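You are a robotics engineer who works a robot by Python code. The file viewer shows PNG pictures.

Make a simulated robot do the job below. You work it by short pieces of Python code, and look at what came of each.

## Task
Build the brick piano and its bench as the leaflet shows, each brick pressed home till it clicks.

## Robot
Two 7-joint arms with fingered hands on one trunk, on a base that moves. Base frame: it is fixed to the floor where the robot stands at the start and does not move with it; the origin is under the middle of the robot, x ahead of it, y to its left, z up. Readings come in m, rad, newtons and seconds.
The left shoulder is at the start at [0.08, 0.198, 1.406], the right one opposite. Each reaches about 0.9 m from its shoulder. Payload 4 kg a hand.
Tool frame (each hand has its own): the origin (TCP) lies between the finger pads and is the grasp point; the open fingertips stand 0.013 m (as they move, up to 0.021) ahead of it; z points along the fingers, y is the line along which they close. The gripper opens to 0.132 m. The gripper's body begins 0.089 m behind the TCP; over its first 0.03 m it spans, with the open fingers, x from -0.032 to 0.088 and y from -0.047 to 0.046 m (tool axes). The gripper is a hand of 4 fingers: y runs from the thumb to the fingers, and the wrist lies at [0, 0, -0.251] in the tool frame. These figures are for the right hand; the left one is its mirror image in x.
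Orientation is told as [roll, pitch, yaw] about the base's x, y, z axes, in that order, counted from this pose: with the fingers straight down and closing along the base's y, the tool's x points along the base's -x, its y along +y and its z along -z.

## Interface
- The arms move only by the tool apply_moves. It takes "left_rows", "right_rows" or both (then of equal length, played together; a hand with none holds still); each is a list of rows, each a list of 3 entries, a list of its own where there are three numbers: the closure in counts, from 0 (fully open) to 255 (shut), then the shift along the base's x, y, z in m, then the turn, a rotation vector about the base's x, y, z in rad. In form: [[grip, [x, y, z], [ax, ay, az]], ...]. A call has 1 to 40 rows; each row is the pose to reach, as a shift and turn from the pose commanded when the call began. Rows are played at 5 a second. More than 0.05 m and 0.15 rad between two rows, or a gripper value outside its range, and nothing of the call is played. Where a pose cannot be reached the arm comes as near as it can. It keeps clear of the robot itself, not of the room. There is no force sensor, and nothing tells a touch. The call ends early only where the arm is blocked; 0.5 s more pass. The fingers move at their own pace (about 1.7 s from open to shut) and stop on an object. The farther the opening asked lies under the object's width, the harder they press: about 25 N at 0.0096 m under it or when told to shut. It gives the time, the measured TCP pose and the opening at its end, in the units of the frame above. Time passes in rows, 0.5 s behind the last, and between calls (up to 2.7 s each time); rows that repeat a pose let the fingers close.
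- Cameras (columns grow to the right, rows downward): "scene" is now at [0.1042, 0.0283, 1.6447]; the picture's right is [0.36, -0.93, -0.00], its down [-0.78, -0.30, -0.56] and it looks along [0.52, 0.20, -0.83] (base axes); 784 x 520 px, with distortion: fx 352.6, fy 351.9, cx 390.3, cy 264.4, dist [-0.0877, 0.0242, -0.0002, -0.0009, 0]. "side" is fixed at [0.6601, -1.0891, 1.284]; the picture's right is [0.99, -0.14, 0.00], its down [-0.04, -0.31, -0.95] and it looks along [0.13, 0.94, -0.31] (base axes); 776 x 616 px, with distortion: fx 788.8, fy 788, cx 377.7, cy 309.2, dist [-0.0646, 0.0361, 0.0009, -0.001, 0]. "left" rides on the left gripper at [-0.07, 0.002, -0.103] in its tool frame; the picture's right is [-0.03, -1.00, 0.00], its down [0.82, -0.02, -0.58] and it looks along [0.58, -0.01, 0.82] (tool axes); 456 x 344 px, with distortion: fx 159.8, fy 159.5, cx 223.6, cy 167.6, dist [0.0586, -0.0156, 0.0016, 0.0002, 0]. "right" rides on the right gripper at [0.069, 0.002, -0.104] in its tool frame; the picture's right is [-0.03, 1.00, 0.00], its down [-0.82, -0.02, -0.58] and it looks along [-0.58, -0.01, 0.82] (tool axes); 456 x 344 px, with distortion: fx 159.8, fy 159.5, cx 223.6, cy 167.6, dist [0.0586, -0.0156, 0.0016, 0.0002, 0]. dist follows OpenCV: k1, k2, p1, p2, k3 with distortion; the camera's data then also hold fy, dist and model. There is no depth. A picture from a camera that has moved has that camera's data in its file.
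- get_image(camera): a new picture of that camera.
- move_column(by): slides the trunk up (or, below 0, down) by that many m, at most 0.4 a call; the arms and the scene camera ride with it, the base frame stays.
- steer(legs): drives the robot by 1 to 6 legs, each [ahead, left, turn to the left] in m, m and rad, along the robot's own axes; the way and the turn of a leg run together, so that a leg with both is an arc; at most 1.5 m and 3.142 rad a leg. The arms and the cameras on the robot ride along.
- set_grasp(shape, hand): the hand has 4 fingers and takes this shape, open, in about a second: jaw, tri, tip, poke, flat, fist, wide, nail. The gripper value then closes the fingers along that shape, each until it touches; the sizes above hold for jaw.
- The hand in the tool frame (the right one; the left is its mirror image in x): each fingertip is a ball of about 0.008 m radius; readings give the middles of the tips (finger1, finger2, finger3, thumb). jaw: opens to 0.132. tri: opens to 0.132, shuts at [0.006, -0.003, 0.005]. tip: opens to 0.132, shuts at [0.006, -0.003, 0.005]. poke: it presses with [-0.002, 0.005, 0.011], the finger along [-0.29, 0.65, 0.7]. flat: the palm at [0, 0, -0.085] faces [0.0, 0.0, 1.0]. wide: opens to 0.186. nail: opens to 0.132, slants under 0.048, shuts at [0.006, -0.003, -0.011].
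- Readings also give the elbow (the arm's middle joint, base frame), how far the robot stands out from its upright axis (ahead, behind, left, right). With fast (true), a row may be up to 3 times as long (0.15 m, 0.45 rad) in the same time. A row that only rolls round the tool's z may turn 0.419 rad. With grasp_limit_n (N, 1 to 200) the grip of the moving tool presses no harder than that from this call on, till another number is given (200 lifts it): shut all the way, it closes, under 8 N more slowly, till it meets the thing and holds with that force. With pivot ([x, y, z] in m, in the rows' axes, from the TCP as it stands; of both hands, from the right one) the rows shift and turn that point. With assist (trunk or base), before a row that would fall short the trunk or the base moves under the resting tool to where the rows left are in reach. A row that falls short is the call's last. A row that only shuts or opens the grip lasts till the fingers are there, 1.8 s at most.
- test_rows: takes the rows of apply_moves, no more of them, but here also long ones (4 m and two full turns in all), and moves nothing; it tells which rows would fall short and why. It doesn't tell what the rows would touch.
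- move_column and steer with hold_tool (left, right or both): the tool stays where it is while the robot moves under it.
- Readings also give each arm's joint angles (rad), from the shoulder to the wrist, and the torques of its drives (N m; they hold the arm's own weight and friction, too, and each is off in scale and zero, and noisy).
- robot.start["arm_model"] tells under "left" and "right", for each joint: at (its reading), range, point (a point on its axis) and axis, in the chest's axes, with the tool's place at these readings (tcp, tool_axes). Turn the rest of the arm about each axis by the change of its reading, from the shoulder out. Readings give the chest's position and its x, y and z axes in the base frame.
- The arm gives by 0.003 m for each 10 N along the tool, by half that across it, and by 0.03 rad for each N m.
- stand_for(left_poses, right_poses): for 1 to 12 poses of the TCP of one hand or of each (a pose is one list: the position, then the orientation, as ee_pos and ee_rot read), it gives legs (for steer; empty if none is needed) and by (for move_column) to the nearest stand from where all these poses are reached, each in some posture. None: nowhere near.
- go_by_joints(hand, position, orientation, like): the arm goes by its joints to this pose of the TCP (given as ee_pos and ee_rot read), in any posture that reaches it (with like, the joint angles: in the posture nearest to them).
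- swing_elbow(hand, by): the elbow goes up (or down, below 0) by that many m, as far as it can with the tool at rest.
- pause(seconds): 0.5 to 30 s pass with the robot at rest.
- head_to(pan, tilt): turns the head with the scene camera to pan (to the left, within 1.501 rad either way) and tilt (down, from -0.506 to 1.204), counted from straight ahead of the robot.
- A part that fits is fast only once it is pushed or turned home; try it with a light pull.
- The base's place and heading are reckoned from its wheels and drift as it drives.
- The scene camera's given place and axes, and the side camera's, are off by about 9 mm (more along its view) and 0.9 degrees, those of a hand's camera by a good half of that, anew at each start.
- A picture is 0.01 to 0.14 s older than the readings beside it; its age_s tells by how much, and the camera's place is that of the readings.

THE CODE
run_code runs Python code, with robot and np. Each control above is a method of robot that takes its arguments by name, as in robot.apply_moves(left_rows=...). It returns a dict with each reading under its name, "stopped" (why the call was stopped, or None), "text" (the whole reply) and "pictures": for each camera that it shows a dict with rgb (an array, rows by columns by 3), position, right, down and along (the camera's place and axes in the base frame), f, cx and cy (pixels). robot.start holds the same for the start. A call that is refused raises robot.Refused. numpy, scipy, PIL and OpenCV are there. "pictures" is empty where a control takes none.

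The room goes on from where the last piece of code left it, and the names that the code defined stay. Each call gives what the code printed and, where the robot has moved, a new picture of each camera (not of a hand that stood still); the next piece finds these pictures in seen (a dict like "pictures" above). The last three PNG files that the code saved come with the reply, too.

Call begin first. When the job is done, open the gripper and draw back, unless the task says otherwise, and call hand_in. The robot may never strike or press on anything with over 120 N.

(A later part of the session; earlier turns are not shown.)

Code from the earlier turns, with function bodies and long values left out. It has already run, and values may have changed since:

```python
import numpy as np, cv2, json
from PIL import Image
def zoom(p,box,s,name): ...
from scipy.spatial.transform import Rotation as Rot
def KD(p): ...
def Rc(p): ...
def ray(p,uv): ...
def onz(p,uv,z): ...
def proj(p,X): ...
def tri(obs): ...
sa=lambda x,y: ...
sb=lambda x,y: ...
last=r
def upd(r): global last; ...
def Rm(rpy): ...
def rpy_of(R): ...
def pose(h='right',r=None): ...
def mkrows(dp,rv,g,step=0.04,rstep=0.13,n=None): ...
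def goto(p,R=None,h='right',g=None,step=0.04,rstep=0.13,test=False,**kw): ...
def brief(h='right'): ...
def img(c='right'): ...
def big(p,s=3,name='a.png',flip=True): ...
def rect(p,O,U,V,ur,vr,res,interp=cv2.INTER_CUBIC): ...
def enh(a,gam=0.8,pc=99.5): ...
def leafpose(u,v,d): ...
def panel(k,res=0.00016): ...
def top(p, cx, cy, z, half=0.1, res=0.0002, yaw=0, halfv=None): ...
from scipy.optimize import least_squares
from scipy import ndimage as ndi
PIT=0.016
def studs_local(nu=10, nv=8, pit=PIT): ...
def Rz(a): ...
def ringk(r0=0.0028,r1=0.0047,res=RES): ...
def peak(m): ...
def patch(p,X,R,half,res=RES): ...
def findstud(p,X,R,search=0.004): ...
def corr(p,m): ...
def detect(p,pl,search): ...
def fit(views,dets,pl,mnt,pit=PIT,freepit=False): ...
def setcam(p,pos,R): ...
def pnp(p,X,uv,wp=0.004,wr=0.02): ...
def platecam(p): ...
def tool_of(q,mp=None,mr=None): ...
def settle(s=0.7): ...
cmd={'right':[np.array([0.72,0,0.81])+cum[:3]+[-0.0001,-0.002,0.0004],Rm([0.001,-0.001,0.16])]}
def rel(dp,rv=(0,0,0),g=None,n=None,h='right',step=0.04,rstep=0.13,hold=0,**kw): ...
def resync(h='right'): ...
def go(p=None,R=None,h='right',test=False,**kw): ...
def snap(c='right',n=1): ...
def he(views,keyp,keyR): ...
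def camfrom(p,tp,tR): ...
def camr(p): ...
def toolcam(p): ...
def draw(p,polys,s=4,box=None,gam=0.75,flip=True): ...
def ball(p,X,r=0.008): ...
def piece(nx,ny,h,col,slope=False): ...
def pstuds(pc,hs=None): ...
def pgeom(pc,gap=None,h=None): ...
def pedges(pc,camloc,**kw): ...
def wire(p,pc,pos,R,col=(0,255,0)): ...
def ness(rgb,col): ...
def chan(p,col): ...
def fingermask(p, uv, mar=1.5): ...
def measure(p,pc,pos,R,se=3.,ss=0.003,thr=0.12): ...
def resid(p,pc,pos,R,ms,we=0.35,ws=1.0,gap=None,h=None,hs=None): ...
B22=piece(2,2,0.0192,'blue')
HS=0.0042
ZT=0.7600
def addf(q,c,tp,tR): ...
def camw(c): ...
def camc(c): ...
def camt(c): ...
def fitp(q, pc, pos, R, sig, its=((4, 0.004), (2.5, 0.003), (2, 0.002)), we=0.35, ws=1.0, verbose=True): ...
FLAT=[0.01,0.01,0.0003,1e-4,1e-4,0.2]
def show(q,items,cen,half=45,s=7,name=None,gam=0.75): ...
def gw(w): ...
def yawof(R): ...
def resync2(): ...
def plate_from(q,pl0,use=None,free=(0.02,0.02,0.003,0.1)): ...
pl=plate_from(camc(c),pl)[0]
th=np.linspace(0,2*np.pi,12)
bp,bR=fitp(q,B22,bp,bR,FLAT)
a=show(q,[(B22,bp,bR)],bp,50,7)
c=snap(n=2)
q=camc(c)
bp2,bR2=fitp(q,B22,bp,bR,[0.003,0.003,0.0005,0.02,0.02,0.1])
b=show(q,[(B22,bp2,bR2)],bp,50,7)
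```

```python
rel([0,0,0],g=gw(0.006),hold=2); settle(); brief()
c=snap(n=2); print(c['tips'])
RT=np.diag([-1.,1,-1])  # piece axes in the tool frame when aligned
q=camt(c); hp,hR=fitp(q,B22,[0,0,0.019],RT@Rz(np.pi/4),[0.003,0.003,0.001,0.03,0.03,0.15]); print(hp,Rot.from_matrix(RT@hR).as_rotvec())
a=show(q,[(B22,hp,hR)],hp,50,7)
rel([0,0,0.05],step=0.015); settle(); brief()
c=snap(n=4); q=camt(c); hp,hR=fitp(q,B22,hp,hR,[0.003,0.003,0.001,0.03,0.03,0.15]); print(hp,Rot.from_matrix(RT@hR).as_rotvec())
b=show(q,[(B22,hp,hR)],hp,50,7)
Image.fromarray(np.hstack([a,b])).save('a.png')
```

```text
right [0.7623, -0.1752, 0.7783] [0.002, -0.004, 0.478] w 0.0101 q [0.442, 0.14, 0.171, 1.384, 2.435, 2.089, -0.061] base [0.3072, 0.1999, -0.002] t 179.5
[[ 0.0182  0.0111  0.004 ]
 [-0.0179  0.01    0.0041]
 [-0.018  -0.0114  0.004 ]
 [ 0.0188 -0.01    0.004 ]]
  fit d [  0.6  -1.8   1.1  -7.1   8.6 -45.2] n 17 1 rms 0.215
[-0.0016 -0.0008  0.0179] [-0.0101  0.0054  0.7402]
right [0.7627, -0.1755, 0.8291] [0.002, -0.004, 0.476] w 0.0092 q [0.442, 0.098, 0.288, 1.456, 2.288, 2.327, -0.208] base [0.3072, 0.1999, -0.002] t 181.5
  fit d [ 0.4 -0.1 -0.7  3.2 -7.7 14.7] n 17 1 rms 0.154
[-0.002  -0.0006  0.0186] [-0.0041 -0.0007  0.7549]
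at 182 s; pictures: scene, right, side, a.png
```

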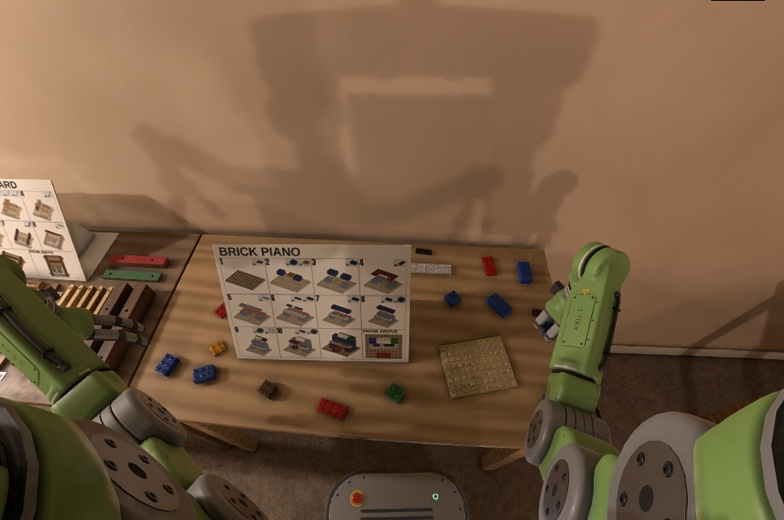

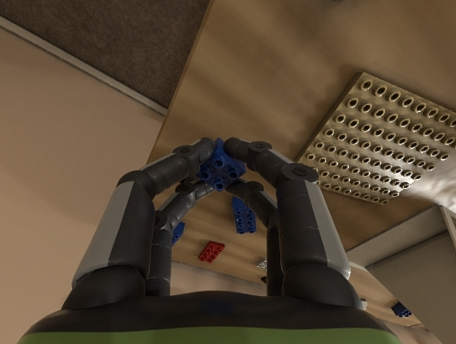

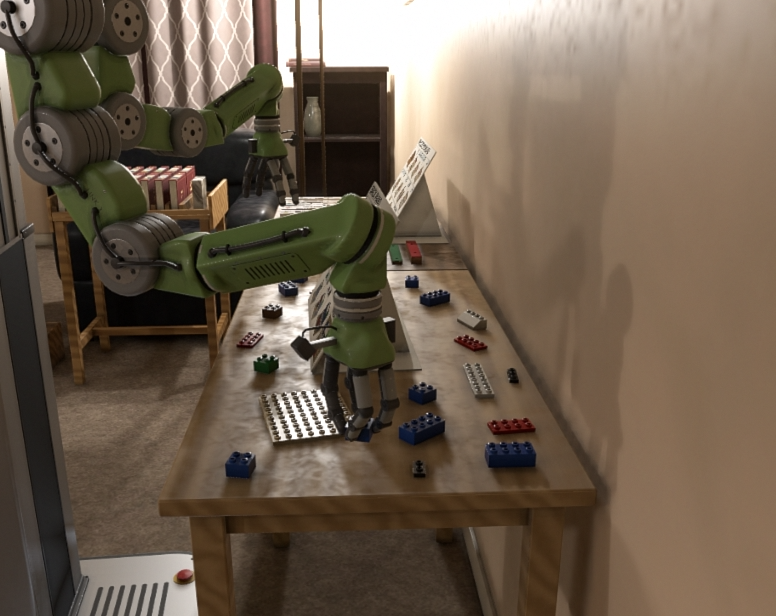

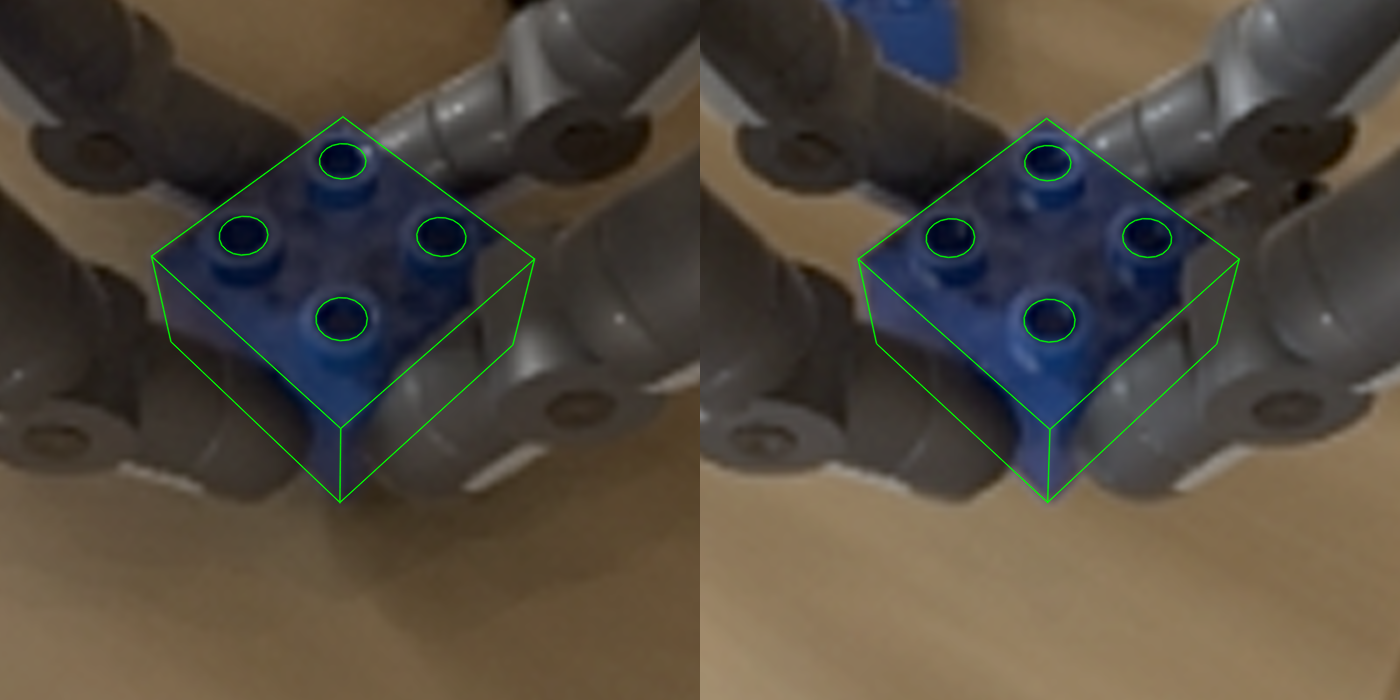

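```python
def fingocc(p,X,mar=0.001):
    X=np.atleast_2d(X); m=np.zeros(len(X),bool)
    if 'ftips' not in p: return m
    o=p['position']; d=X-o; L=np.linalg.norm(d,axis=1); d=d/L[:,None]
    for t,sg in zip(p['ftips'],(1,1,-1,-1)):
        w=abs((p['fR'].T@(p['ftips'][0]-p['ftips'][3]))[1])
        a=np.interp(w,[0.016,0.05,0.1,0.148],[0.95,0.8,0.4,0.0]) if not p.get('nail') else 1.35
        P_=t.copy()
        for k,s in enumerate(np.arange(0,0.075,0.003)):
            aa=a if s<0.02 else (a*0.8 if s<0.05 else 0)
            c=P_-o; al=d@c; dist=np.linalg.norm(np.cross(d,c),axis=1); r=0.008+min(0.07*s,0.004)+mar
            m|=(dist<r)&(al-np.sqrt(np.clip(r*r-dist**2,0,None))<L+0.001)
            P_=P_+0.003*(p['fR']@np.array([0,sg*np.sin(aa),-np.cos(aa)]))
    return m
def boxocc(o,X,pc,pos,R,mar=0.003,top=None):
    a=np.array([pc['nx']*PIT/2+mar,pc['ny']*PIT/2+mar,0]); lo=-a; hi=a+[0,0,pc['h']+(HS if top is None else top)]
    ol=R.T@(o-pos); d=(X-o)@R; d=np.where(abs(d)<1e-9,1e-9,d)
    t0=(lo-ol)/d;t1=(hi-ol)/d; tn=np.minimum(t0,t1).max(1); tf=np.maximum(t0,t1).min(1)
    return (tn<tf)&(tn<0.995)
def measure(p,pc,pos,R,se=3.,ss=0.003,thr=0.12):
    cl=R.T@(p['position']-pos); V,E=pedges(pc,cl); N=ness(p['rgb'],pc['col']); cen=proj(p,pos+R@V.mean(0))[0]
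    ed=[]; SL=pstuds(pc); SU=proj(p,pos+(SL-[0,0,0.001])@R.T); srad=0.0058*p['f']/np.linalg.norm(cl)
    for (a,b),sil in E:
        if not sil: continue
        A,B=proj(p,pos+V[[a,b]]@R.T); L=np.linalg.norm(B-A); n=int(L/1.5)
        if n<3: continue
        ts=np.linspace(1.5/L,1-1.5/L,n); W=pos+(V[a]*(1-ts[:,None])+V[b]*ts[:,None])@R.T; U=proj(p,W)
        nr=np.array([B[1]-A[1],A[0]-B[0]])/L; nr*=np.sign(nr@((A+B)/2-cen))
        s=np.arange(-se-1,se+1.01,0.25); Q=U[:,None,:]+s[None,:,None]*nr
        pr=ndi.map_coordinates(N,[Q[...,1],Q[...,0]],order=1,mode='nearest'); gr=-ndi.gaussian_filter1d(pr,2.5,axis=1,order=1)*4
        fm=fingocc(p,W,0.0015) if pc['col'] in('blue','red','green','yellow') else fingocc(p,p['position']+(W-p['position'])*3,0.002)
        for i in range(n):
            if fm[i] or np.min(np.linalg.norm(SU-U[i],axis=1))<srad: continue
            if not(2<U[i,0]<p['rgb'].shape[1]-3 and 2<U[i,1]<p['rgb'].shape[0]-3): continue
            k=np.argmax(gr[i,4:-4])+4; g=gr[i]
            if g[k]<3 or g[k]<g[k-1] or g[k]<g[k+1]: continue
            o=s[k]+0.25*0.5*(g[k-1]-g[k+1])/(g[k-1]-2*g[k]+g[k+1]-1e-9)
            ed.append((a,b,ts[i],U[i]+o*nr,nr))
    stu=[]; q=chan(p,pc['col']); fm=fingocc(p,pos+SL@R.T,0.002)
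    for k,s in enumerate(SL):
        if fm[k]: continue
        f=findstud(q,pos+R@s,R,ss)
        if f and f[1]>thr: stu.append((k,f[0]))
    return ed,stu
placed=[]  # (pc, local pos (z from plate surface), local yaw)
def cell(ci,cj,z): return np.array([(cj-3.5)*PIT,-(ci-4.5)*PIT,z])
def P2W(loc,yaw=0,pl_=None):
    pl_=pl if pl_ is None else pl_
    return pl_[:3]+Rz(pl_[3])@(np.array(loc)-[0,0,HS]),Rz(pl_[3]+yaw)
def locate(c,held=None,usep=True,srs=(0.005,0.0025),verbose=True):
    # returns the camera registered to the plate frame pl
    q0=camc(c); q=q0; R=Rz(pl[3])
    for sr in srs:
        tp,tR=tool_of(q); addf(q,c,tp,tR)
        boxes=[(pc,)+P2W(l,y) for pc,l,y in placed]
        cand=[(pl[:3]+studs_local()@R.T,'tan',-1)]
        if usep: cand+=[(b[1]+pstuds(b[0])@b[2].T,b[0]['col'],i) for i,b in enumerate(boxes) if b[0]['col']!='black']
        if held is not None: boxes.append((held[0],tp+tR@held[1],tR@held[2]))
        X=[];U=[]
        for W,col,i in cand:
            m=fingocc(q,W,0.005)
            for j,b in enumerate(boxes):
                if j!=i and b[1][2]+b[0]['h']>W[0,2]: m|=boxocc(q['position'],W,*b)
            dd=q['position']-W; m|=dd[:,2]/np.linalg.norm(dd,axis=1)<0.55
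            qq=chan(q,col)
            for w in W[~m]:
                f=findstud(qq,w,R,sr)
                if f and f[1]>0.15: X.append(w);U.append(f[0])
        X=np.array(X);U=np.array(U)
        q,e=pnp(q0,X,U,0.004,0.006)
    tp,tR=tool_of(q); addf(q,c,tp,tR); q['X']=X; q['U']=U
    if verbose: print('  loc n',len(X),'rms',round(float(e),3),'tool-cmd',np.round((tp-c['cp'])*1000,1),np.round(Rot.from_matrix(tR@c['cR'].T).as_rotvec()*1000,1))
    return q
HSIG=[0.002,0.002,0.0006,0.015,0.015,0.1]
def err(c,held,tgt,refit=True,**kw):
    pc,hp,hR=held
    if refit: hp,hR=fitp(camt(c),pc,hp,hR,HSIG,its=((2,0.002),(2,0.002)))
    q=locate(c,(pc,hp,hR),**kw); tp,tR=tool_of(q); wp,wR=tp+tR@hp,tR@hR; gp,gR=P2W(*tgt)
    e=Rz(pl[3]).T@(wp-gp); er=Rz(pl[3]).T@Rot.from_matrix(wR@gR.T).as_rotvec()
    print(' err mm',np.round(e*1000,2),'mrad',np.round(er*1000,1))
    return dict(q=q,held=(pc,hp,hR),wp=wp,wR=wR,gp=gp,gR=gR,tp=tp,tR=tR,e=e,er=er)
def toward(E,dz,tilt=False,**kw):
    rv=Rot.from_matrix(E['gR']@E['wR'].T).as_rotvec()
    if not tilt: rv[:2]=0
    newtp=E['gp']+[0,0,dz]+Rot.from_rotvec(rv).as_matrix()@(E['tp']-E['wp'])
    return rel(newtp-E['tp'],rv,**kw)
def hover(held,tgt,dz,**kw):
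    pc,hp,hR=held; gp,gR=P2W(*tgt); Rt=gR@hR.T; Rt=Rm([0,0,rpy_of(Rt)[2]])
    return go(gp+[0,0,dz]-Rt@hp,Rt,**kw)
def showE(E,name='a.png',half=70,s=6):
    q=E['q']; pls=wire(q,E['held'][0],E['wp'],E['wR']); th=np.linspace(0,2*np.pi,12)
    pls+=[(w+0.0028*np.c_[np.cos(th),np.sin(th),0*th],(255,0,255)) for w in q['X']]
    u=proj(q,E['wp'])[0]; x0=int(u[0]-half*1.3);y0=int(max(0,u[1]-half*1.2))
    a=draw(q,pls,s,(x0,y0,x0+int(2.6*half),y0+2*half))
    if name: Image.fromarray(a).save(name)
    return a
hp,hR=fitp(camt(c),B22,hp,hR,HSIG); print(hp,Rot.from_matrix(RT@hR).as_rotvec()); held=(B22,hp,hR)
tgt=(cell(7.5,3.5,0),0)
hover(held,tgt,0.03); hover(held,tgt,0.012,step=0.01); settle(); brief()
E=err(snap(n=2),held,tgt); showE(E);
```

```text
fit d [-0.   0.1  0.4 -1.7 -0.   8. ] n 19 4 rms 0.198
[-0.0019 -0.0006  0.0182] [-0.0057 -0.0013  0.7629]
right [0.7079, -0.0472, 0.7969] [0.005, -0.002, -0.636] w 0.0097 q [0.159, -0.127, 0.161, 1.78, 2.323, 2.276, 1.222] base [0.3072, 0.1999, -0.002] t 185.4
  fit d [-0.1  0.5  0.9 10.8 -4.1  9.6] n 21 4 rms 0.194
  loc n 41 rms 0.078 tool-cmd [ 0.3 -1.3  0. ] [ 1.5 -4.7 -2.8]
 err mm [ 0.12 -0.82 12.96] mrad [ 6.  -8.   6.9]
at 185 s; pictures: scene, right, side, a.png
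```

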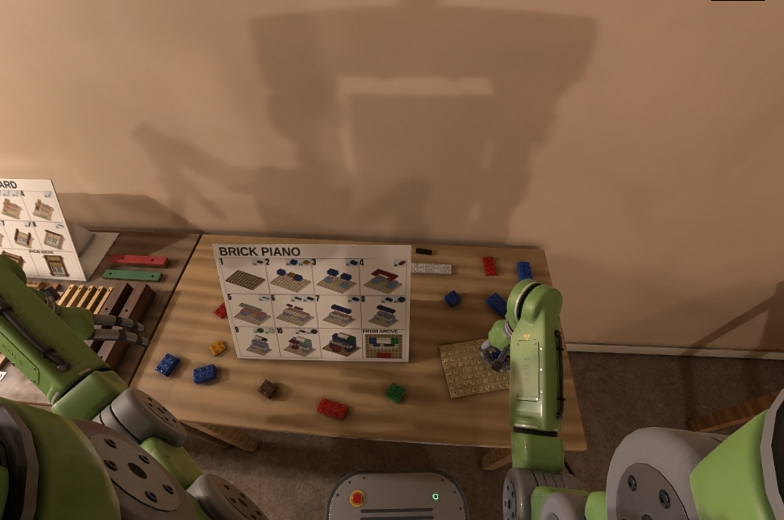

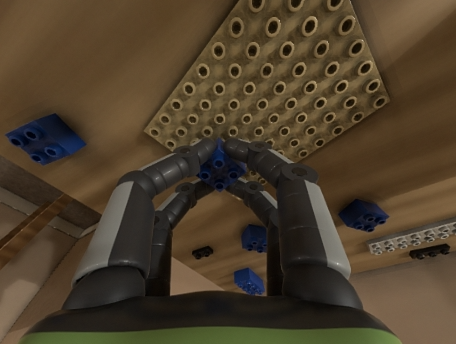

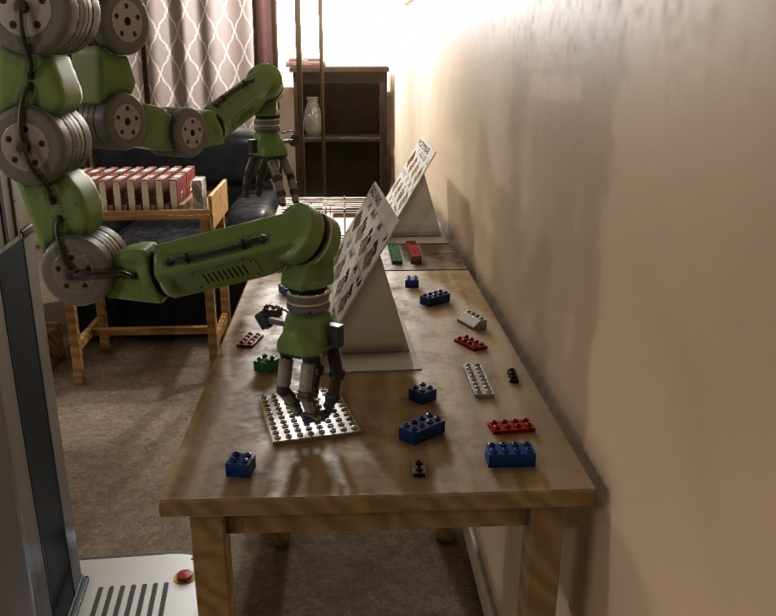

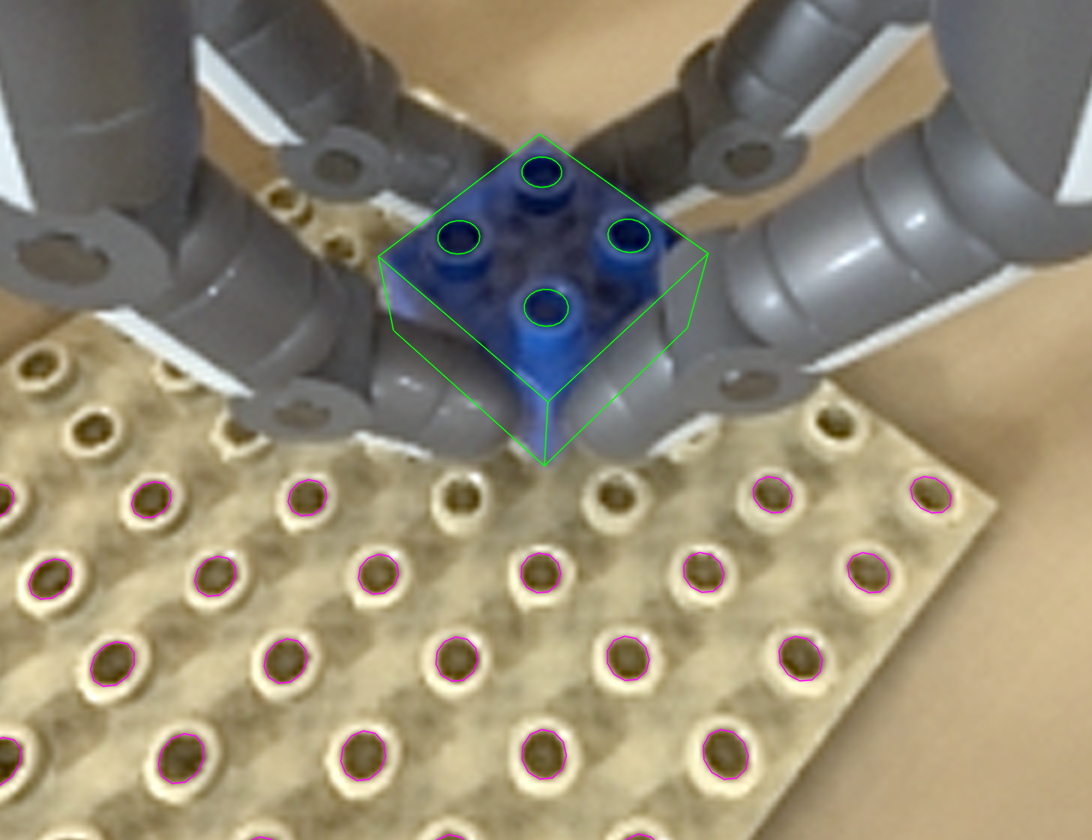

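```python
held=(B22,np.array([-0.0016,-0.0002,0.0177]),RT@Rz(0.772))
HSIG=[0.002,0.002,0.0003,0.01,0.01,0.1]
def tq(): return np.array(last['right_joint torques'])
toward(E,0.007); settle(); E=err(snap(n=2),held,tgt); print(tq())
toward(E,0.0055); settle(); E=err(snap(n=2),held,tgt); print(tq())
for i in range(6):
    rel([0,0,-0.001]); settle(0.5); E=err(snap(n=2),held,tgt); print(i,cmd['right'][0],tq(),last['right_grip_width'])
showE(E);
```

```text
fit d [  0.2  -0.2   0.2  -3.7 -10.1  -4. ] n 21 4 rms 0.21
  loc n 39 rms 0.088 tool-cmd [ 0.2 -1.7  0. ] [ 1.2 -3.5 -4.5]
 err mm [ 0.1  -0.58  6.71] mrad [ -3.  -13.7  -6.2]
[ 0.3   3.63  9.15  8.93  0.03 -0.07  0.05]
  fit d [ 0.3 -0.3  0.2  3.8 -7.5 -2.4] n 19 4 rms 0.177
  loc n 39 rms 0.09 tool-cmd [ 0.2 -1.3 -0.2] [ 0.1 -2.5 -2.1]
 err mm [0.15 0.26 5.34] mrad [  3.6 -10.    4. ]
[ 0.3   3.59  9.02  8.84  0.04 -0.08  0.06]
  fit d [ 0.1 -0.2  0.4  2.2 -4.5 -2.9] n 20 4 rms 0.233
  loc n 39 rms 0.089 tool-cmd [-0.2 -1.   0.1] [-0.1 -2.9 -2.1]
 err mm [-0.38  0.71  4.88] mrad [ 1.8 -7.3  3.4]
0 [ 0.707  -0.0445  0.7886] [ 0.44  3.63  9.08  8.86  0.04 -0.08  0.04] 0.0102
  fit d [ 0.1 -0.1  0.4  1.1 -6.2 -3.7] n 21 4 rms 0.23
  loc n 39 rms 0.083 tool-cmd [-0.3 -1.4 -0.3] [ 1.  -2.4 -1.9]
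 err mm [-0.59  0.42  3.36] mrad [ 1.8 -8.6  2.8]
1 [ 0.707  -0.0445  0.7876] [ 0.28  3.58  9.04  8.84  0.04 -0.06  0.06] 0.01
  fit d [ -0.   -0.1   0.6  -2.3 -12.5  -3.5] n 21 4 rms 0.249
  loc n 39 rms 0.089 tool-cmd [ 0.3 -1.1  0.5] [-0.3 -3.4 -2.1]
 err mm [0.   0.65 3.5 ] mrad [ -3.  -15.8   2.9]
2 [ 0.707  -0.0445  0.7866] [0.34 3.13 8.54 8.34 0.14 0.01 0.05] 0.0095
  fit d [  0.3  -0.2   0.7 -10.  -29.6   3.9] n 21 4 rms 0.239
  loc n 39 rms 0.095 tool-cmd [ 0.2 -1.1  1.3] [-0.5 -4.  -1.9]
 err mm [0.27 0.6  3.36] mrad [-10.9 -33.5  10.5]
3 [ 0.707  -0.0445  0.7856] [ 0.5   2.91  7.8   7.66 -0.11 -0.15  0.06] 0.0095
  fit d [  0.3  -0.2   0.7  -1.8 -19.6   0.5] n 21 4 rms 0.268
  loc n 39 rms 0.097 tool-cmd [ 0.2 -1.2  1.9] [-1.1 -5.9 -2.2]
 err mm [0.28 0.43 2.93] mrad [ -3.6 -25.3   6.8]
4 [ 0.707  -0.0445  0.7846] [ 0.37  2.59  7.18  6.9  -0.06 -0.12  0.06] 0.0108
  fit d [  0.4  -0.2   0.8  -3.2 -25.2  -1.4] n 20 4 rms 0.244
  loc n 39 rms 0.095 tool-cmd [ 0.3 -1.2  2.7] [-1.8 -6.2 -2.4]
 err mm [0.4  0.49 2.87] mrad [ -5.8 -31.1   4.7]
5 [ 0.707  -0.0445  0.7836] [ 0.38  2.17  6.26  5.89  0.03 -0.2   0.06] 0.0108
at 195 s; pictures: scene, right, side, a.png
```

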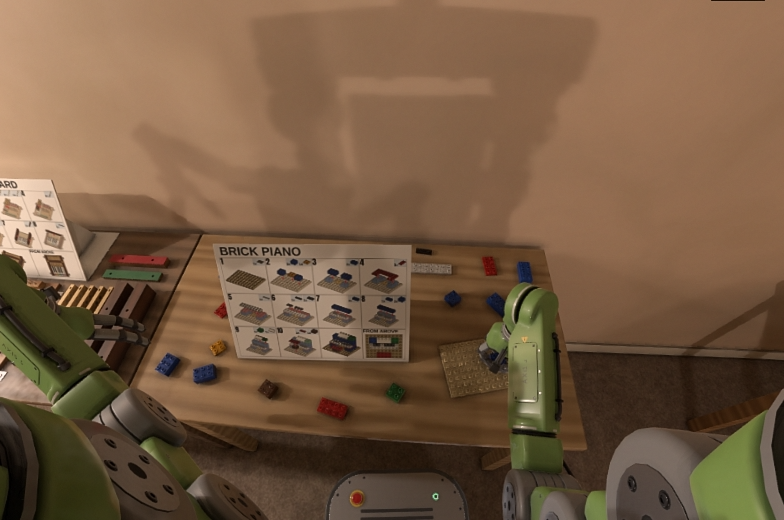

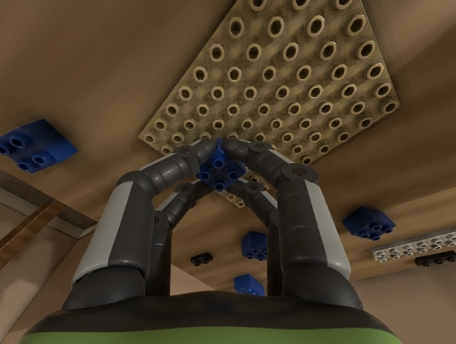

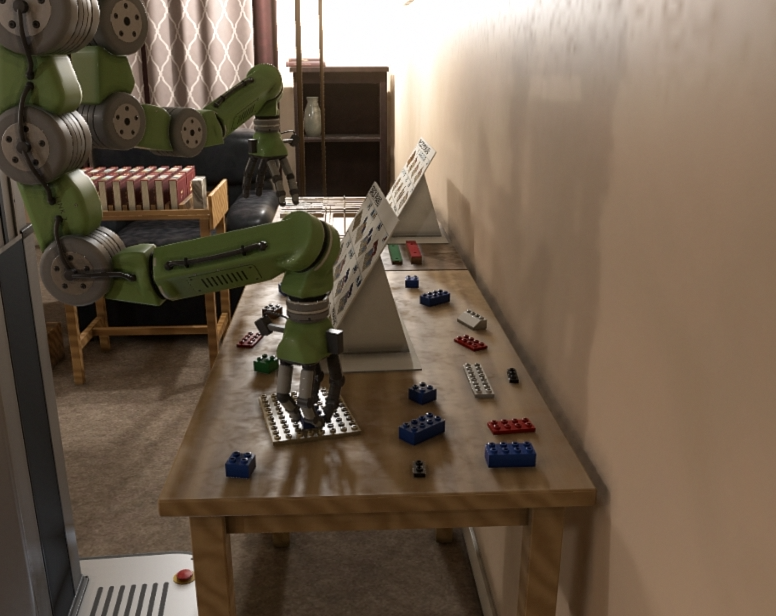

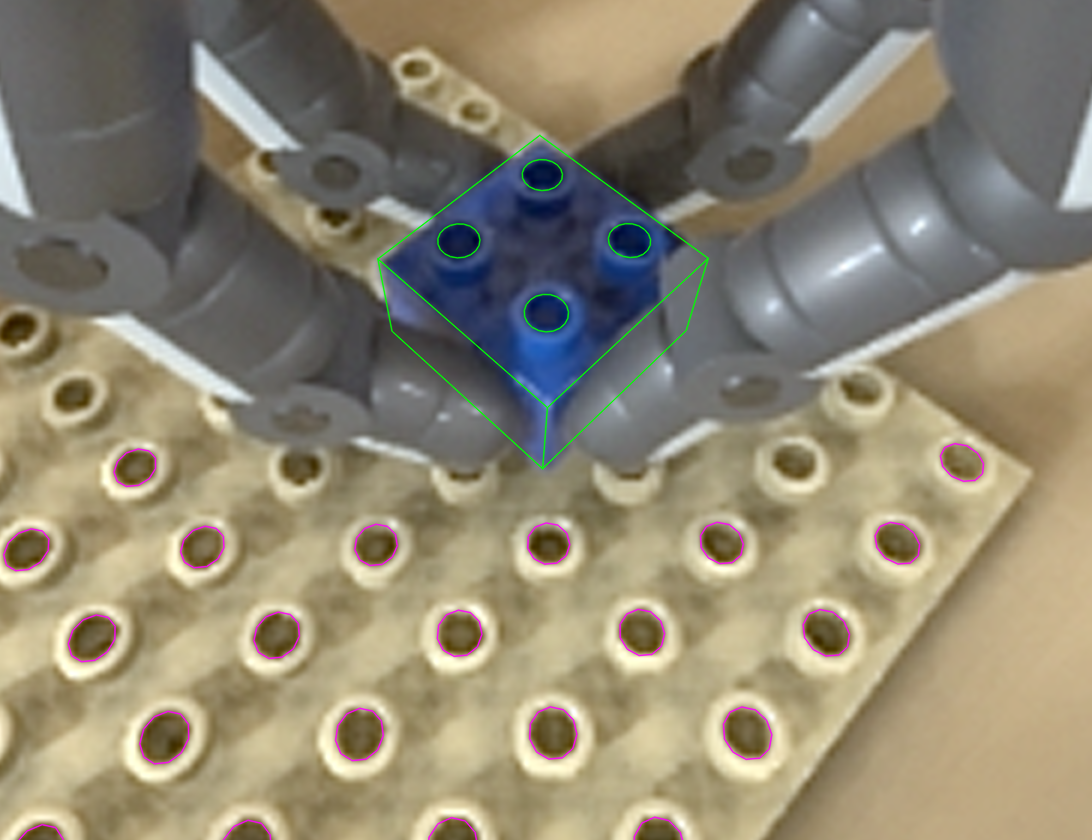

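```python
def lever(): return np.linalg.norm(np.array(last['right_elbow'])[:2]-np.array(last['right_ee_pos'])[:2])
t0=8.85
def force(): return (t0-tq()[3])/lever()
print(lever(),force())
for i in range(7):
    rel([0,0,-0.0015]); settle(0.5); E=err(snap(n=2),held,tgt); print(i,cmd['right'][0],'F',round(force(),1),last['right_grip_width'])
    if E['e'][2]<0.0008: break
showE(E);
```

```text
0.3073125444885061 9.631887969059811
  fit d [  0.3  -0.3   0.9  -5.3 -20.2  -0.3] n 19 4 rms 0.252
  loc n 39 rms 0.088 tool-cmd [ 0.3 -1.1  4. ] [-1.8 -6.8 -2.4]
 err mm [0.4  0.37 2.76] mrad [ -7.9 -26.7   5.8]
0 [ 0.707  -0.0445  0.7821] F 12.4 0.0102
  fit d [ 0.1 -0.7  0.8 -9.6 -7.5 -5.2] n 20 4 rms 0.269
  loc n 39 rms 0.097 tool-cmd [ 0.4 -1.1  5.3] [-1.4 -7.3 -2.5]
 err mm [0.27 0.03 2.36] mrad [-11.9 -14.6   0.8]
1 [ 0.707  -0.0445  0.7806] F 14.7 0.0103
  fit d [  0.   -0.3   1.6  -9.2 -16.5  -1. ] n 20 4 rms 0.281
  loc n 39 rms 0.089 tool-cmd [ 0.4 -1.1  6.5] [-1.7 -8.8 -2.5]
 err mm [0.26 0.39 2.89] mrad [-12.  -25.    4.9]
2 [ 0.707  -0.0445  0.7791] F 19.8 0.0106
  fit d [ -0.6   0.    2.7  -6.2 -17.1   1.3] n 19 4 rms 0.352
  loc n 35 rms 0.099 tool-cmd [ 0.8 -0.9  7.4] [-0.9 -6.8 -1.1]
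 err mm [0.02 0.84 3.36] mrad [ -7.9 -23.7   8.6]
3 [ 0.707  -0.0445  0.7776] F 22.2 0.0114
  fit d [ -0.5  -0.3   2.5 -10.1 -17.3  -7.3] n 19 4 rms 0.336
  loc n 31 rms 0.099 tool-cmd [ 0.9 -0.9  8.6] [-0.9 -6.4 -0.5]
 err mm [0.2  0.55 2.93] mrad [-11.8 -23.6   0.6]
4 [ 0.707  -0.0445  0.7761] F 26.0 0.0115
  fit d [ -0.7  -0.4   2.8 -10.8 -14.4 -15.7] n 18 4 rms 0.361
  loc n 31 rms 1.678 tool-cmd [ 1.8 -1.   7.5] [13.5 39.5 -1.1]
 err mm [0.17 0.52 0.52] mrad [ 7.7 23.  -8.3]
5 [ 0.707  -0.0445  0.7746] F 27.7 0.0117
at 201 s; pictures: scene, side, a.png
```

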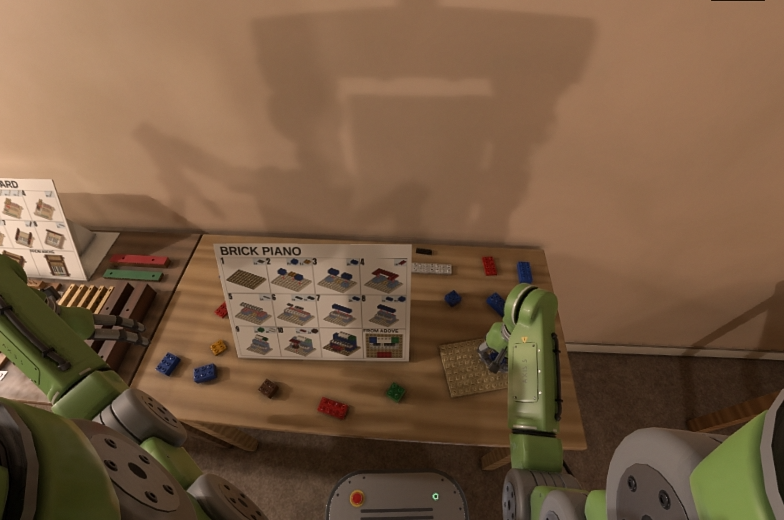

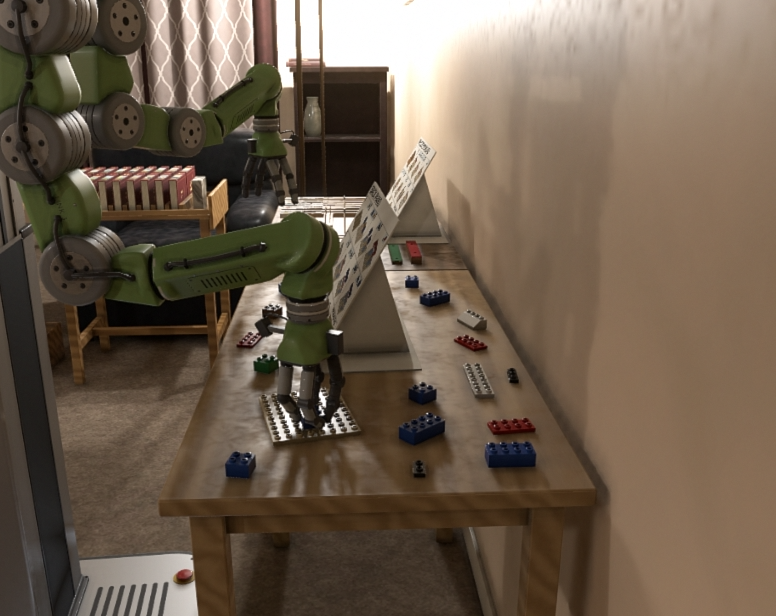

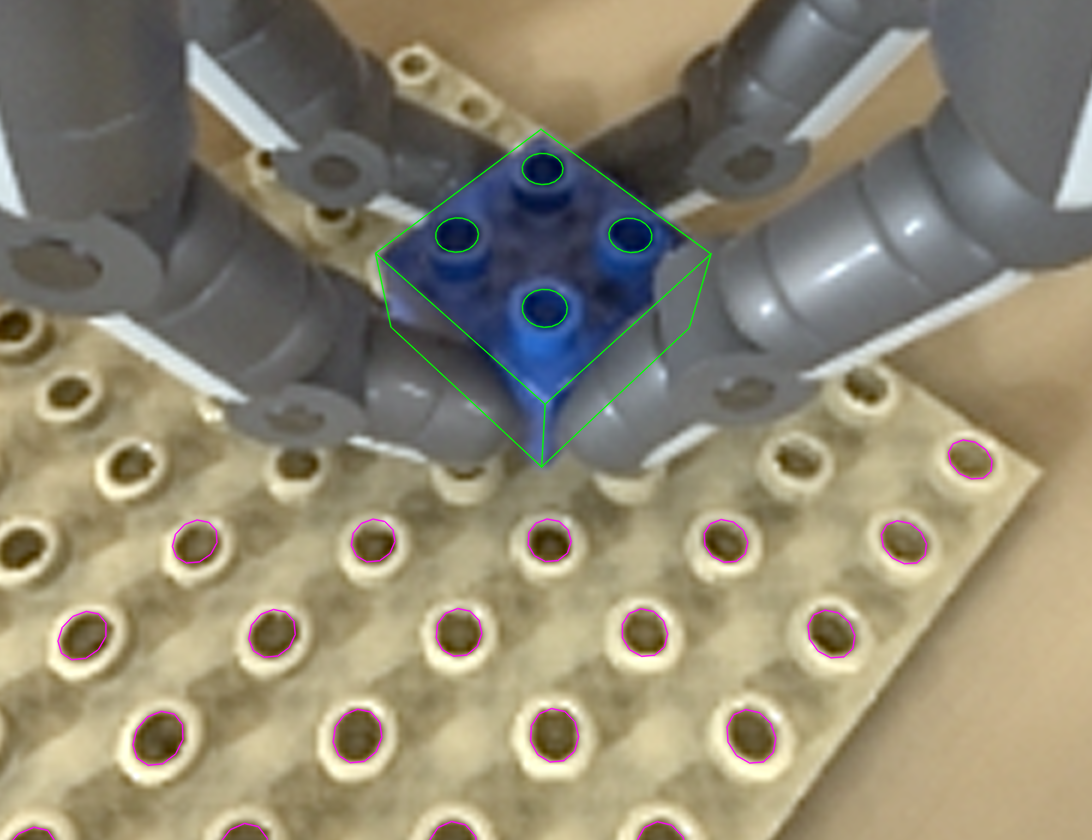

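```python
rel([0,0,0.012],n=3); settle(0.5); print(force())
rel([0,0,0],g=gw(0.05)); rel([0,0,0.02],n=2); rel([0,0,0],g=0); settle()
def inspect(pc,tgt,views,sig=(0.003,0.003,0.003,0.05,0.05,0.1),dz=0.001,name='a.png',half=40):
    # views: list of snaps; piece is not in `placed`
    gp,gR=P2W(*tgt); placed.append((dict(pc,col='black'),tgt[0]+[0,0,0.002],tgt[1]))
    try: qs=[locate(c) for c in views]
    finally: placed.pop()
    x=np.array([0,0,dz,0,0,0.]); sig=np.array(sig); Rp=Rz(pl[3]); ap=lambda x:(gp+Rp@x[:3],Rot.from_rotvec(Rp@x[3:]).as_matrix()@gR)
    for se,ss in ((3,0.004),(2,0.003),(2,0.002)):
        ms=[measure(q,pc,*ap(x),se,ss) for q in qs]
        s=least_squares(lambda x:np.concatenate([resid(q,pc,*ap(x),m,0.2) for q,m in zip(qs,ms)]+[0.15*x/sig]),x,loss='soft_l1',f_scale=0.15,x_scale=0.001); x=s.x
    print('INSPECT mm',np.round(x[:3]*1000,2),'mrad',np.round(x[3:]*1000,1),[(len(m[0]),len(m[1])) for m in ms],round(float(np.sqrt(np.mean(s.fun**2))),3))
    if name: Image.fromarray(np.hstack([show(q,[(pc,)+ap(x)],gp+[0,0,pc['h']/2],half,int(560/2/half)) for q in qs])).save(name)
    return x,qs
gp,gR=P2W(*tgt); vs=[]
for dx,dy,o in [(0.02,-0.02,[0,0,-0.65]),(-0.015,0,[0,-0.0,0.13]),(0.0,-0.02,[0,0,1.7])]:
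    go([gp[0]+dx,gp[1]+dy,0.815],o); settle(); vs.append(snap(n=2))
x,qs=inspect(B22,tgt,vs)
zoom(img('side'),(250,370,380,460),8,'b.png')
```

```text
0.16233645590765225
  loc n 50 rms 0.083 tool-cmd [-0.6 -1.9 -1.5] [-0.1 -0.4 -2.5]
  loc n 58 rms 0.082 tool-cmd [ 0.3 -1.5 -0.8] [ 2.7  2.4 -5.2]
  loc n 74 rms 0.09 tool-cmd [-0.8 -1.2 -0.8] [ 3.8  9.  -3.2]
INSPECT mm [-1.79  0.46  4.23] mrad [-23.6 -25.2 -34.2] [(104, 4), (78, 4), (70, 4)] 0.101
at 215 s; pictures: scene, right, side, a.png, b.png
```

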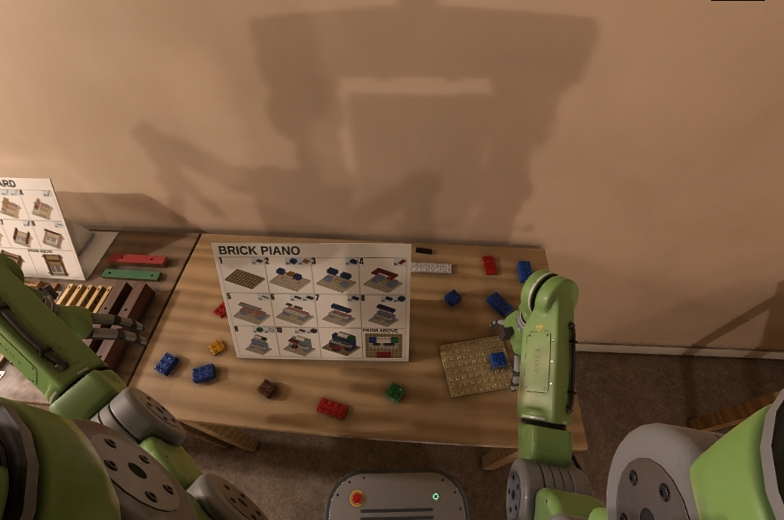

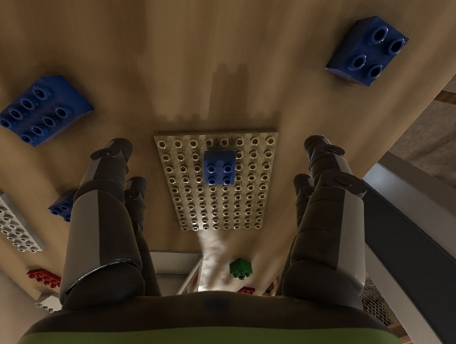

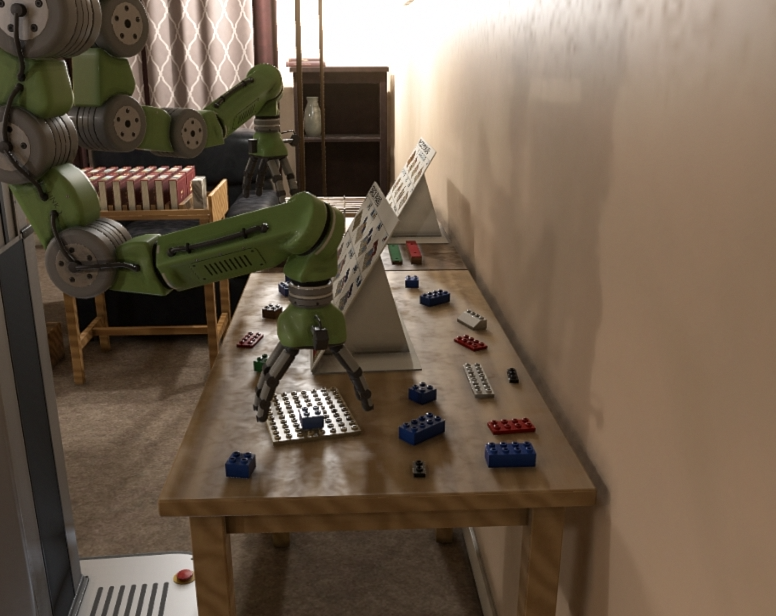

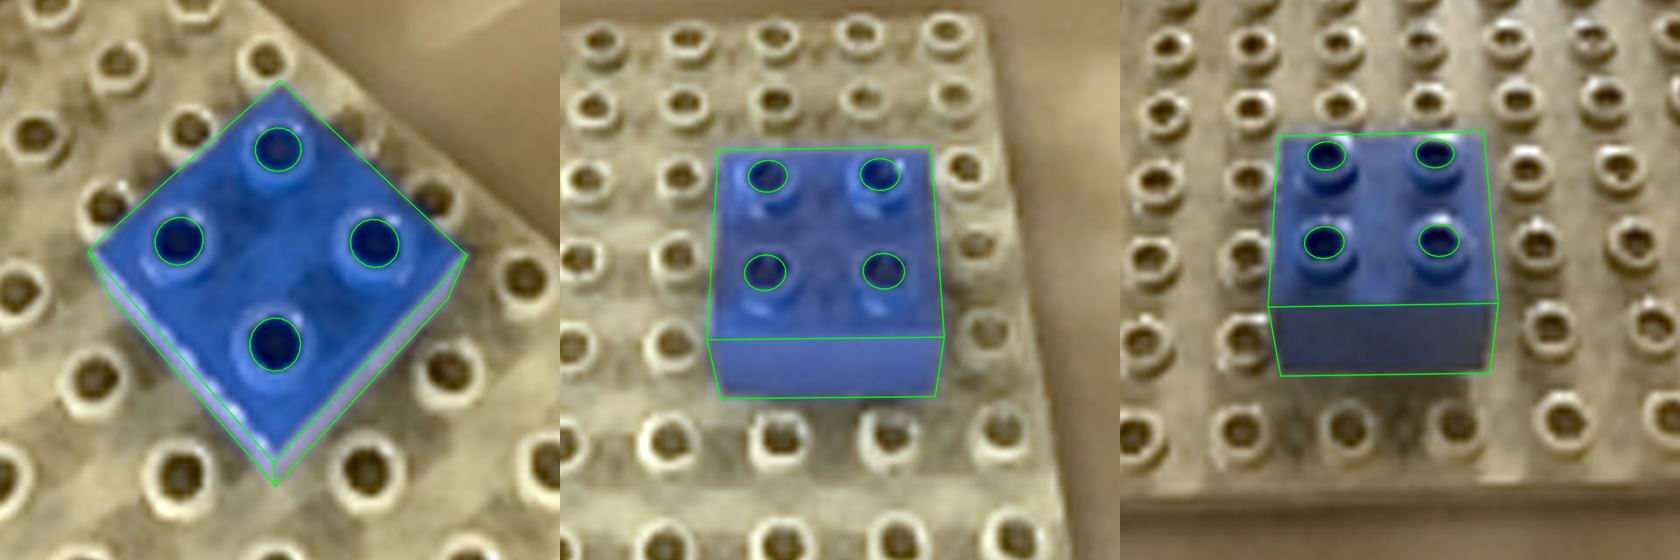

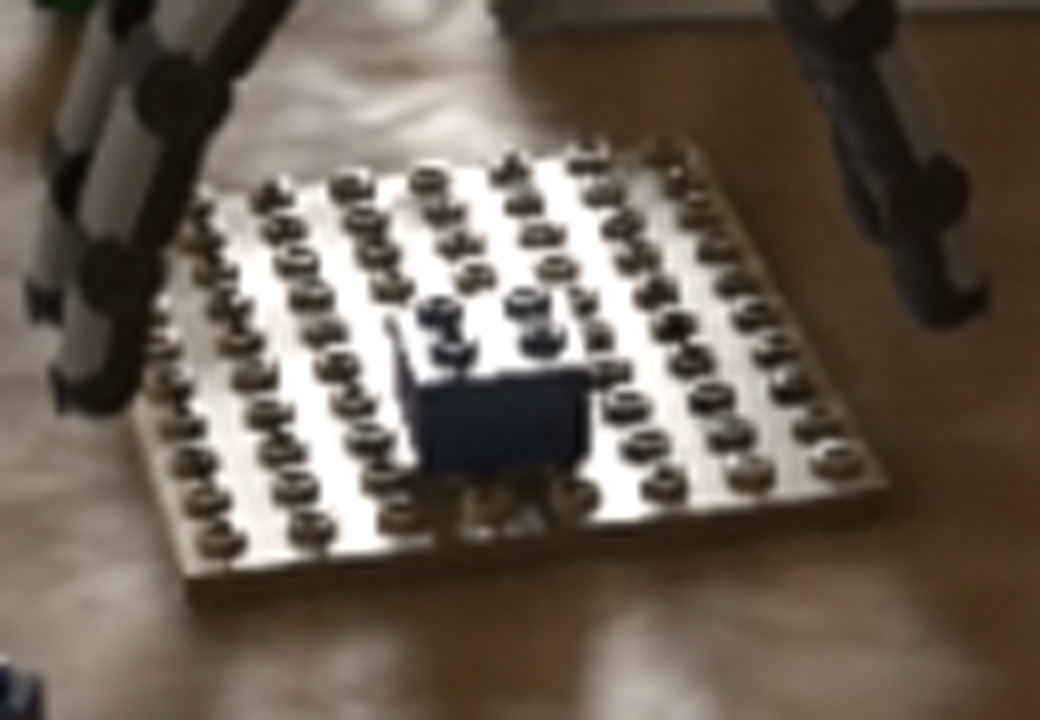

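```python
gp,gR=P2W(*tgt); Rp=Rz(pl[3])
def ap(x): return (gp+Rp@x[:3],Rot.from_rotvec(Rp@x[3:]).as_matrix()@gR)
ms=[measure(q,B22,*ap(x),2,0.002) for q in qs]
def sub(idx,we,ws,sig,x0):
    s=least_squares(lambda y:np.concatenate([resid(qs[i],B22,*ap(y),ms[i],we,ws) for i in idx]+[0.15*(y-x0)/np.array(sig)]),x,x_scale=0.001)
    return np.round(s.x*1000,2),round(float(np.sqrt(np.mean(s.fun**2))),3)
x0=np.array([0,0,0.0042,0,0,0])
print('studs all',sub([0,1,2],0,1,[1,1,1,1e-5,1e-5,1],x0))
print('studs all tilt',sub([0,1,2],0,1,[1,1,1,1,1,1],x0))
print('edges all',sub([0,1,2],1,0,[1,1,1,1e-5,1e-5,1],x0))
print('edges all tilt',sub([0,1,2],1,0,[1,1,1,1,1,1],x0))
for i in range(3):
    print(i,'studs zfix',sub([i],0,1,[1,1,1e-5,1e-5,1e-5,1],x0),'zfree',sub([i],0,1,[1,1,1,1e-5,1e-5,1],x0))
    print(i,'edges zfix',sub([i],1,0,[1,1,1e-5,1e-5,1e-5,1],x0),'zfree',sub([i],1,0,[1,1,1,1e-5,1e-5,1],x0))
```

```text
studs all (array([ -2.36,   1.03,   4.17,  -0.  ,   0.  , -31.06]), 0.028)
studs all tilt (array([ -2.36,   0.9 ,   4.17,  -5.64,   0.06, -31.83]), 0.027)
edges all (array([ -2.09,   0.71,   4.38,  -0.  ,  -0.  , -35.43]), 0.516)
edges all tilt (array([ -1.72,   0.4 ,   4.4 , -29.54, -38.14, -37.51]), 0.468)
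0 studs zfix (array([ -2.33,   1.06,   4.2 ,  -0.  ,  -0.  , -32.25]), 0.023) zfree (array([ -2.59,   1.32,   5.3 ,  -0.  ,  -0.  , -32.25]), 0.007)
0 edges zfix (array([ -1.82,   0.58,   4.18,  -0.  ,  -0.  , -33.74]), 0.472) zfree (array([ -1.42,   0.19,   2.34,  -0.  ,   0.  , -33.61]), 0.4)
1 studs zfix (array([ -2.34,   1.04,   4.2 ,   0.  ,   0.  , -25.37]), 0.02) zfree (array([ -2.09,   1.02,   3.83,   0.  ,  -0.  , -25.37]), 0.019)
1 edges zfix (array([ -1.84,   0.9 ,   4.2 ,   0.  ,   0.  , -25.7 ]), 0.365) zfree (array([ -1.33,   0.88,   3.29,   0.  ,   0.  , -25.52]), 0.351)
2 studs zfix (array([ -2.45,   0.93,   4.2 ,  -0.  ,   0.  , -34.66]), 0.017) zfree (array([ -2.46,   0.76,   4.43,  -0.  ,   0.  , -34.66]), 0.017)
2 edges zfix (array([ -2.55,   0.65,   4.21,   0.  ,   0.  , -32.37]), 0.493) zfree (array([ -2.62,  -0.7 ,   6.42,  -0.  ,   0.  , -33.23]), 0.433)
at 215 s; pictures: none, as the robot has not moved
```

```python
def locate(c,held=None,usep=True,srs=(0.005,0.0025),verbose=True,base=None):
    q0=(base or camw)(c); q=q0; R=Rz(pl[3])
    for sr in srs:
        tp,tR=tool_of(q); addf(q,c,tp,tR)
        boxes=[(pc,)+P2W(l,y) for pc,l,y in placed]
        cand=[(pl[:3]+studs_local()@R.T,'tan',-1)]
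        if usep: cand+=[(b[1]+pstuds(b[0])@b[2].T,b[0]['col'],i) for i,b in enumerate(boxes) if b[0]['col']!='black']
        if held is not None: boxes.append((held[0],tp+tR@held[1],tR@held[2]))
        X=[];U=[]
        for W,col,i in cand:
            m=fingocc(q,W,0.005)
            for j,b in enumerate(boxes):
                if j!=i and b[1][2]+b[0]['h']>W[0,2]: m|=boxocc(q['position'],W,*b)
            dd=q['position']-W; m|=dd[:,2]/np.linalg.norm(dd,axis=1)<0.55
            qq=chan(q,col)
            for w in W[~m]:
                f=findstud(qq,w,R,sr)
                if f and f[1]>0.15: X.append(w);U.append(f[0])
        X=np.array(X);U=np.array(U)
        q,e=pnp(q0,X,U,0.004,0.006)
    tp,tR=tool_of(q); addf(q,c,tp,tR); q['X']=X; q['U']=U; q['rms']=e
    if verbose: print('  loc n',len(X),'rms',round(float(e),3),'tool-cmd',np.round((tp-c['cp'])*1000,1),np.round(Rot.from_matrix(tR@c['cR'].T).as_rotvec()*1000,1))
    return q
HSIG=[0.003,0.003,1e-5,1e-4,1e-4,0.1]
def err(c,held,tgt,refit=True,**kw):
    pc,hp,hR=held
    if refit: hp,hR=fitp(camt(c),pc,hp,hR,HSIG,its=((2,0.003),(2,0.002)),we=0.02,verbose=False)
    q=locate(c,(pc,hp,hR),**kw); tp,tR=tool_of(q); wp,wR=tp+tR@hp,tR@hR; gp,gR=P2W(*tgt)
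    e=Rz(pl[3]).T@(wp-gp); er=Rz(pl[3]).T@Rot.from_matrix(wR@gR.T).as_rotvec()
    print(' err mm',np.round(e*1000,2),'mrad',np.round(er*1000,1),'inhand',np.round(hp*1000,2))
    return dict(q=q,held=(pc,hp,hR),wp=wp,wR=wR,gp=gp,gR=gR,tp=tp,tR=tR,e=e,er=er,c=c)
def onsupport(c,pc,wp,wR,z):
    # the piece rests level at world height z: returns its pose in the tool frame
    q=camw(c); tp,tR=tool_of(q)
    q=locate(c,(pc,tR.T@(wp-tp),tR.T@wR)); tp,tR=tool_of(q)
    wp,wR=fitp(q,pc,[wp[0],wp[1],z],Rz(yawof(wR)),[0.004,0.004,1e-5,1e-5,1e-5,0.15],we=0.02)
    return (pc,tR.T@(wp-tp),tR.T@wR)
bp,bR=ap(np.array([-2.36,1.03,4.2,0,0,-31])/1000)
go([bp[0],bp[1],0.82],[0,0,yawof(bR)-np.pi/4]); resync2()
go([bp[0],bp[1],0.81],[0,0,yawof(bR)-np.pi/4],g=gw(0.035),hold=4); go([bp[0],bp[1],bp[2]+0.0195],step=0.01); settle()
t0=tq()[3]
rel([0,0,0],g=gw(0.018)); rel([0,0,0],g=gw(0.010),hold=2); settle(); print(force(),last['right_grip_width'])
rel([0,0,-0.001]); settle(); print(force())
c=snap(n=2); held=onsupport(c,B22,bp,bR,bp[2]); E=err(c,held,tgt); showE(E);
```

```text
resync [ 0.6 -1.2 -0. ] [-2.2  0.5 -2.7]
0.19556091188400873 0.0111
1.2696812712626155
  loc n 39 rms 0.103 tool-cmd [-1.   0.5 -0.1] [ 2.3 -5.8 -1.1]
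  fit d [ -1.4  -0.4   0.   -0.   -0.  -31.3] n 21 4 rms 0.075
  loc n 39 rms 0.103 tool-cmd [-1.   0.5 -0.1] [ 2.3 -5.8 -1.1]
 err mm [-3.78  0.66  4.2 ] mrad [ -0.   -0.  -62.4] inhand [-0.29 -1.16 18.38]
at 228 s; pictures: scene, right, side, a.png
```

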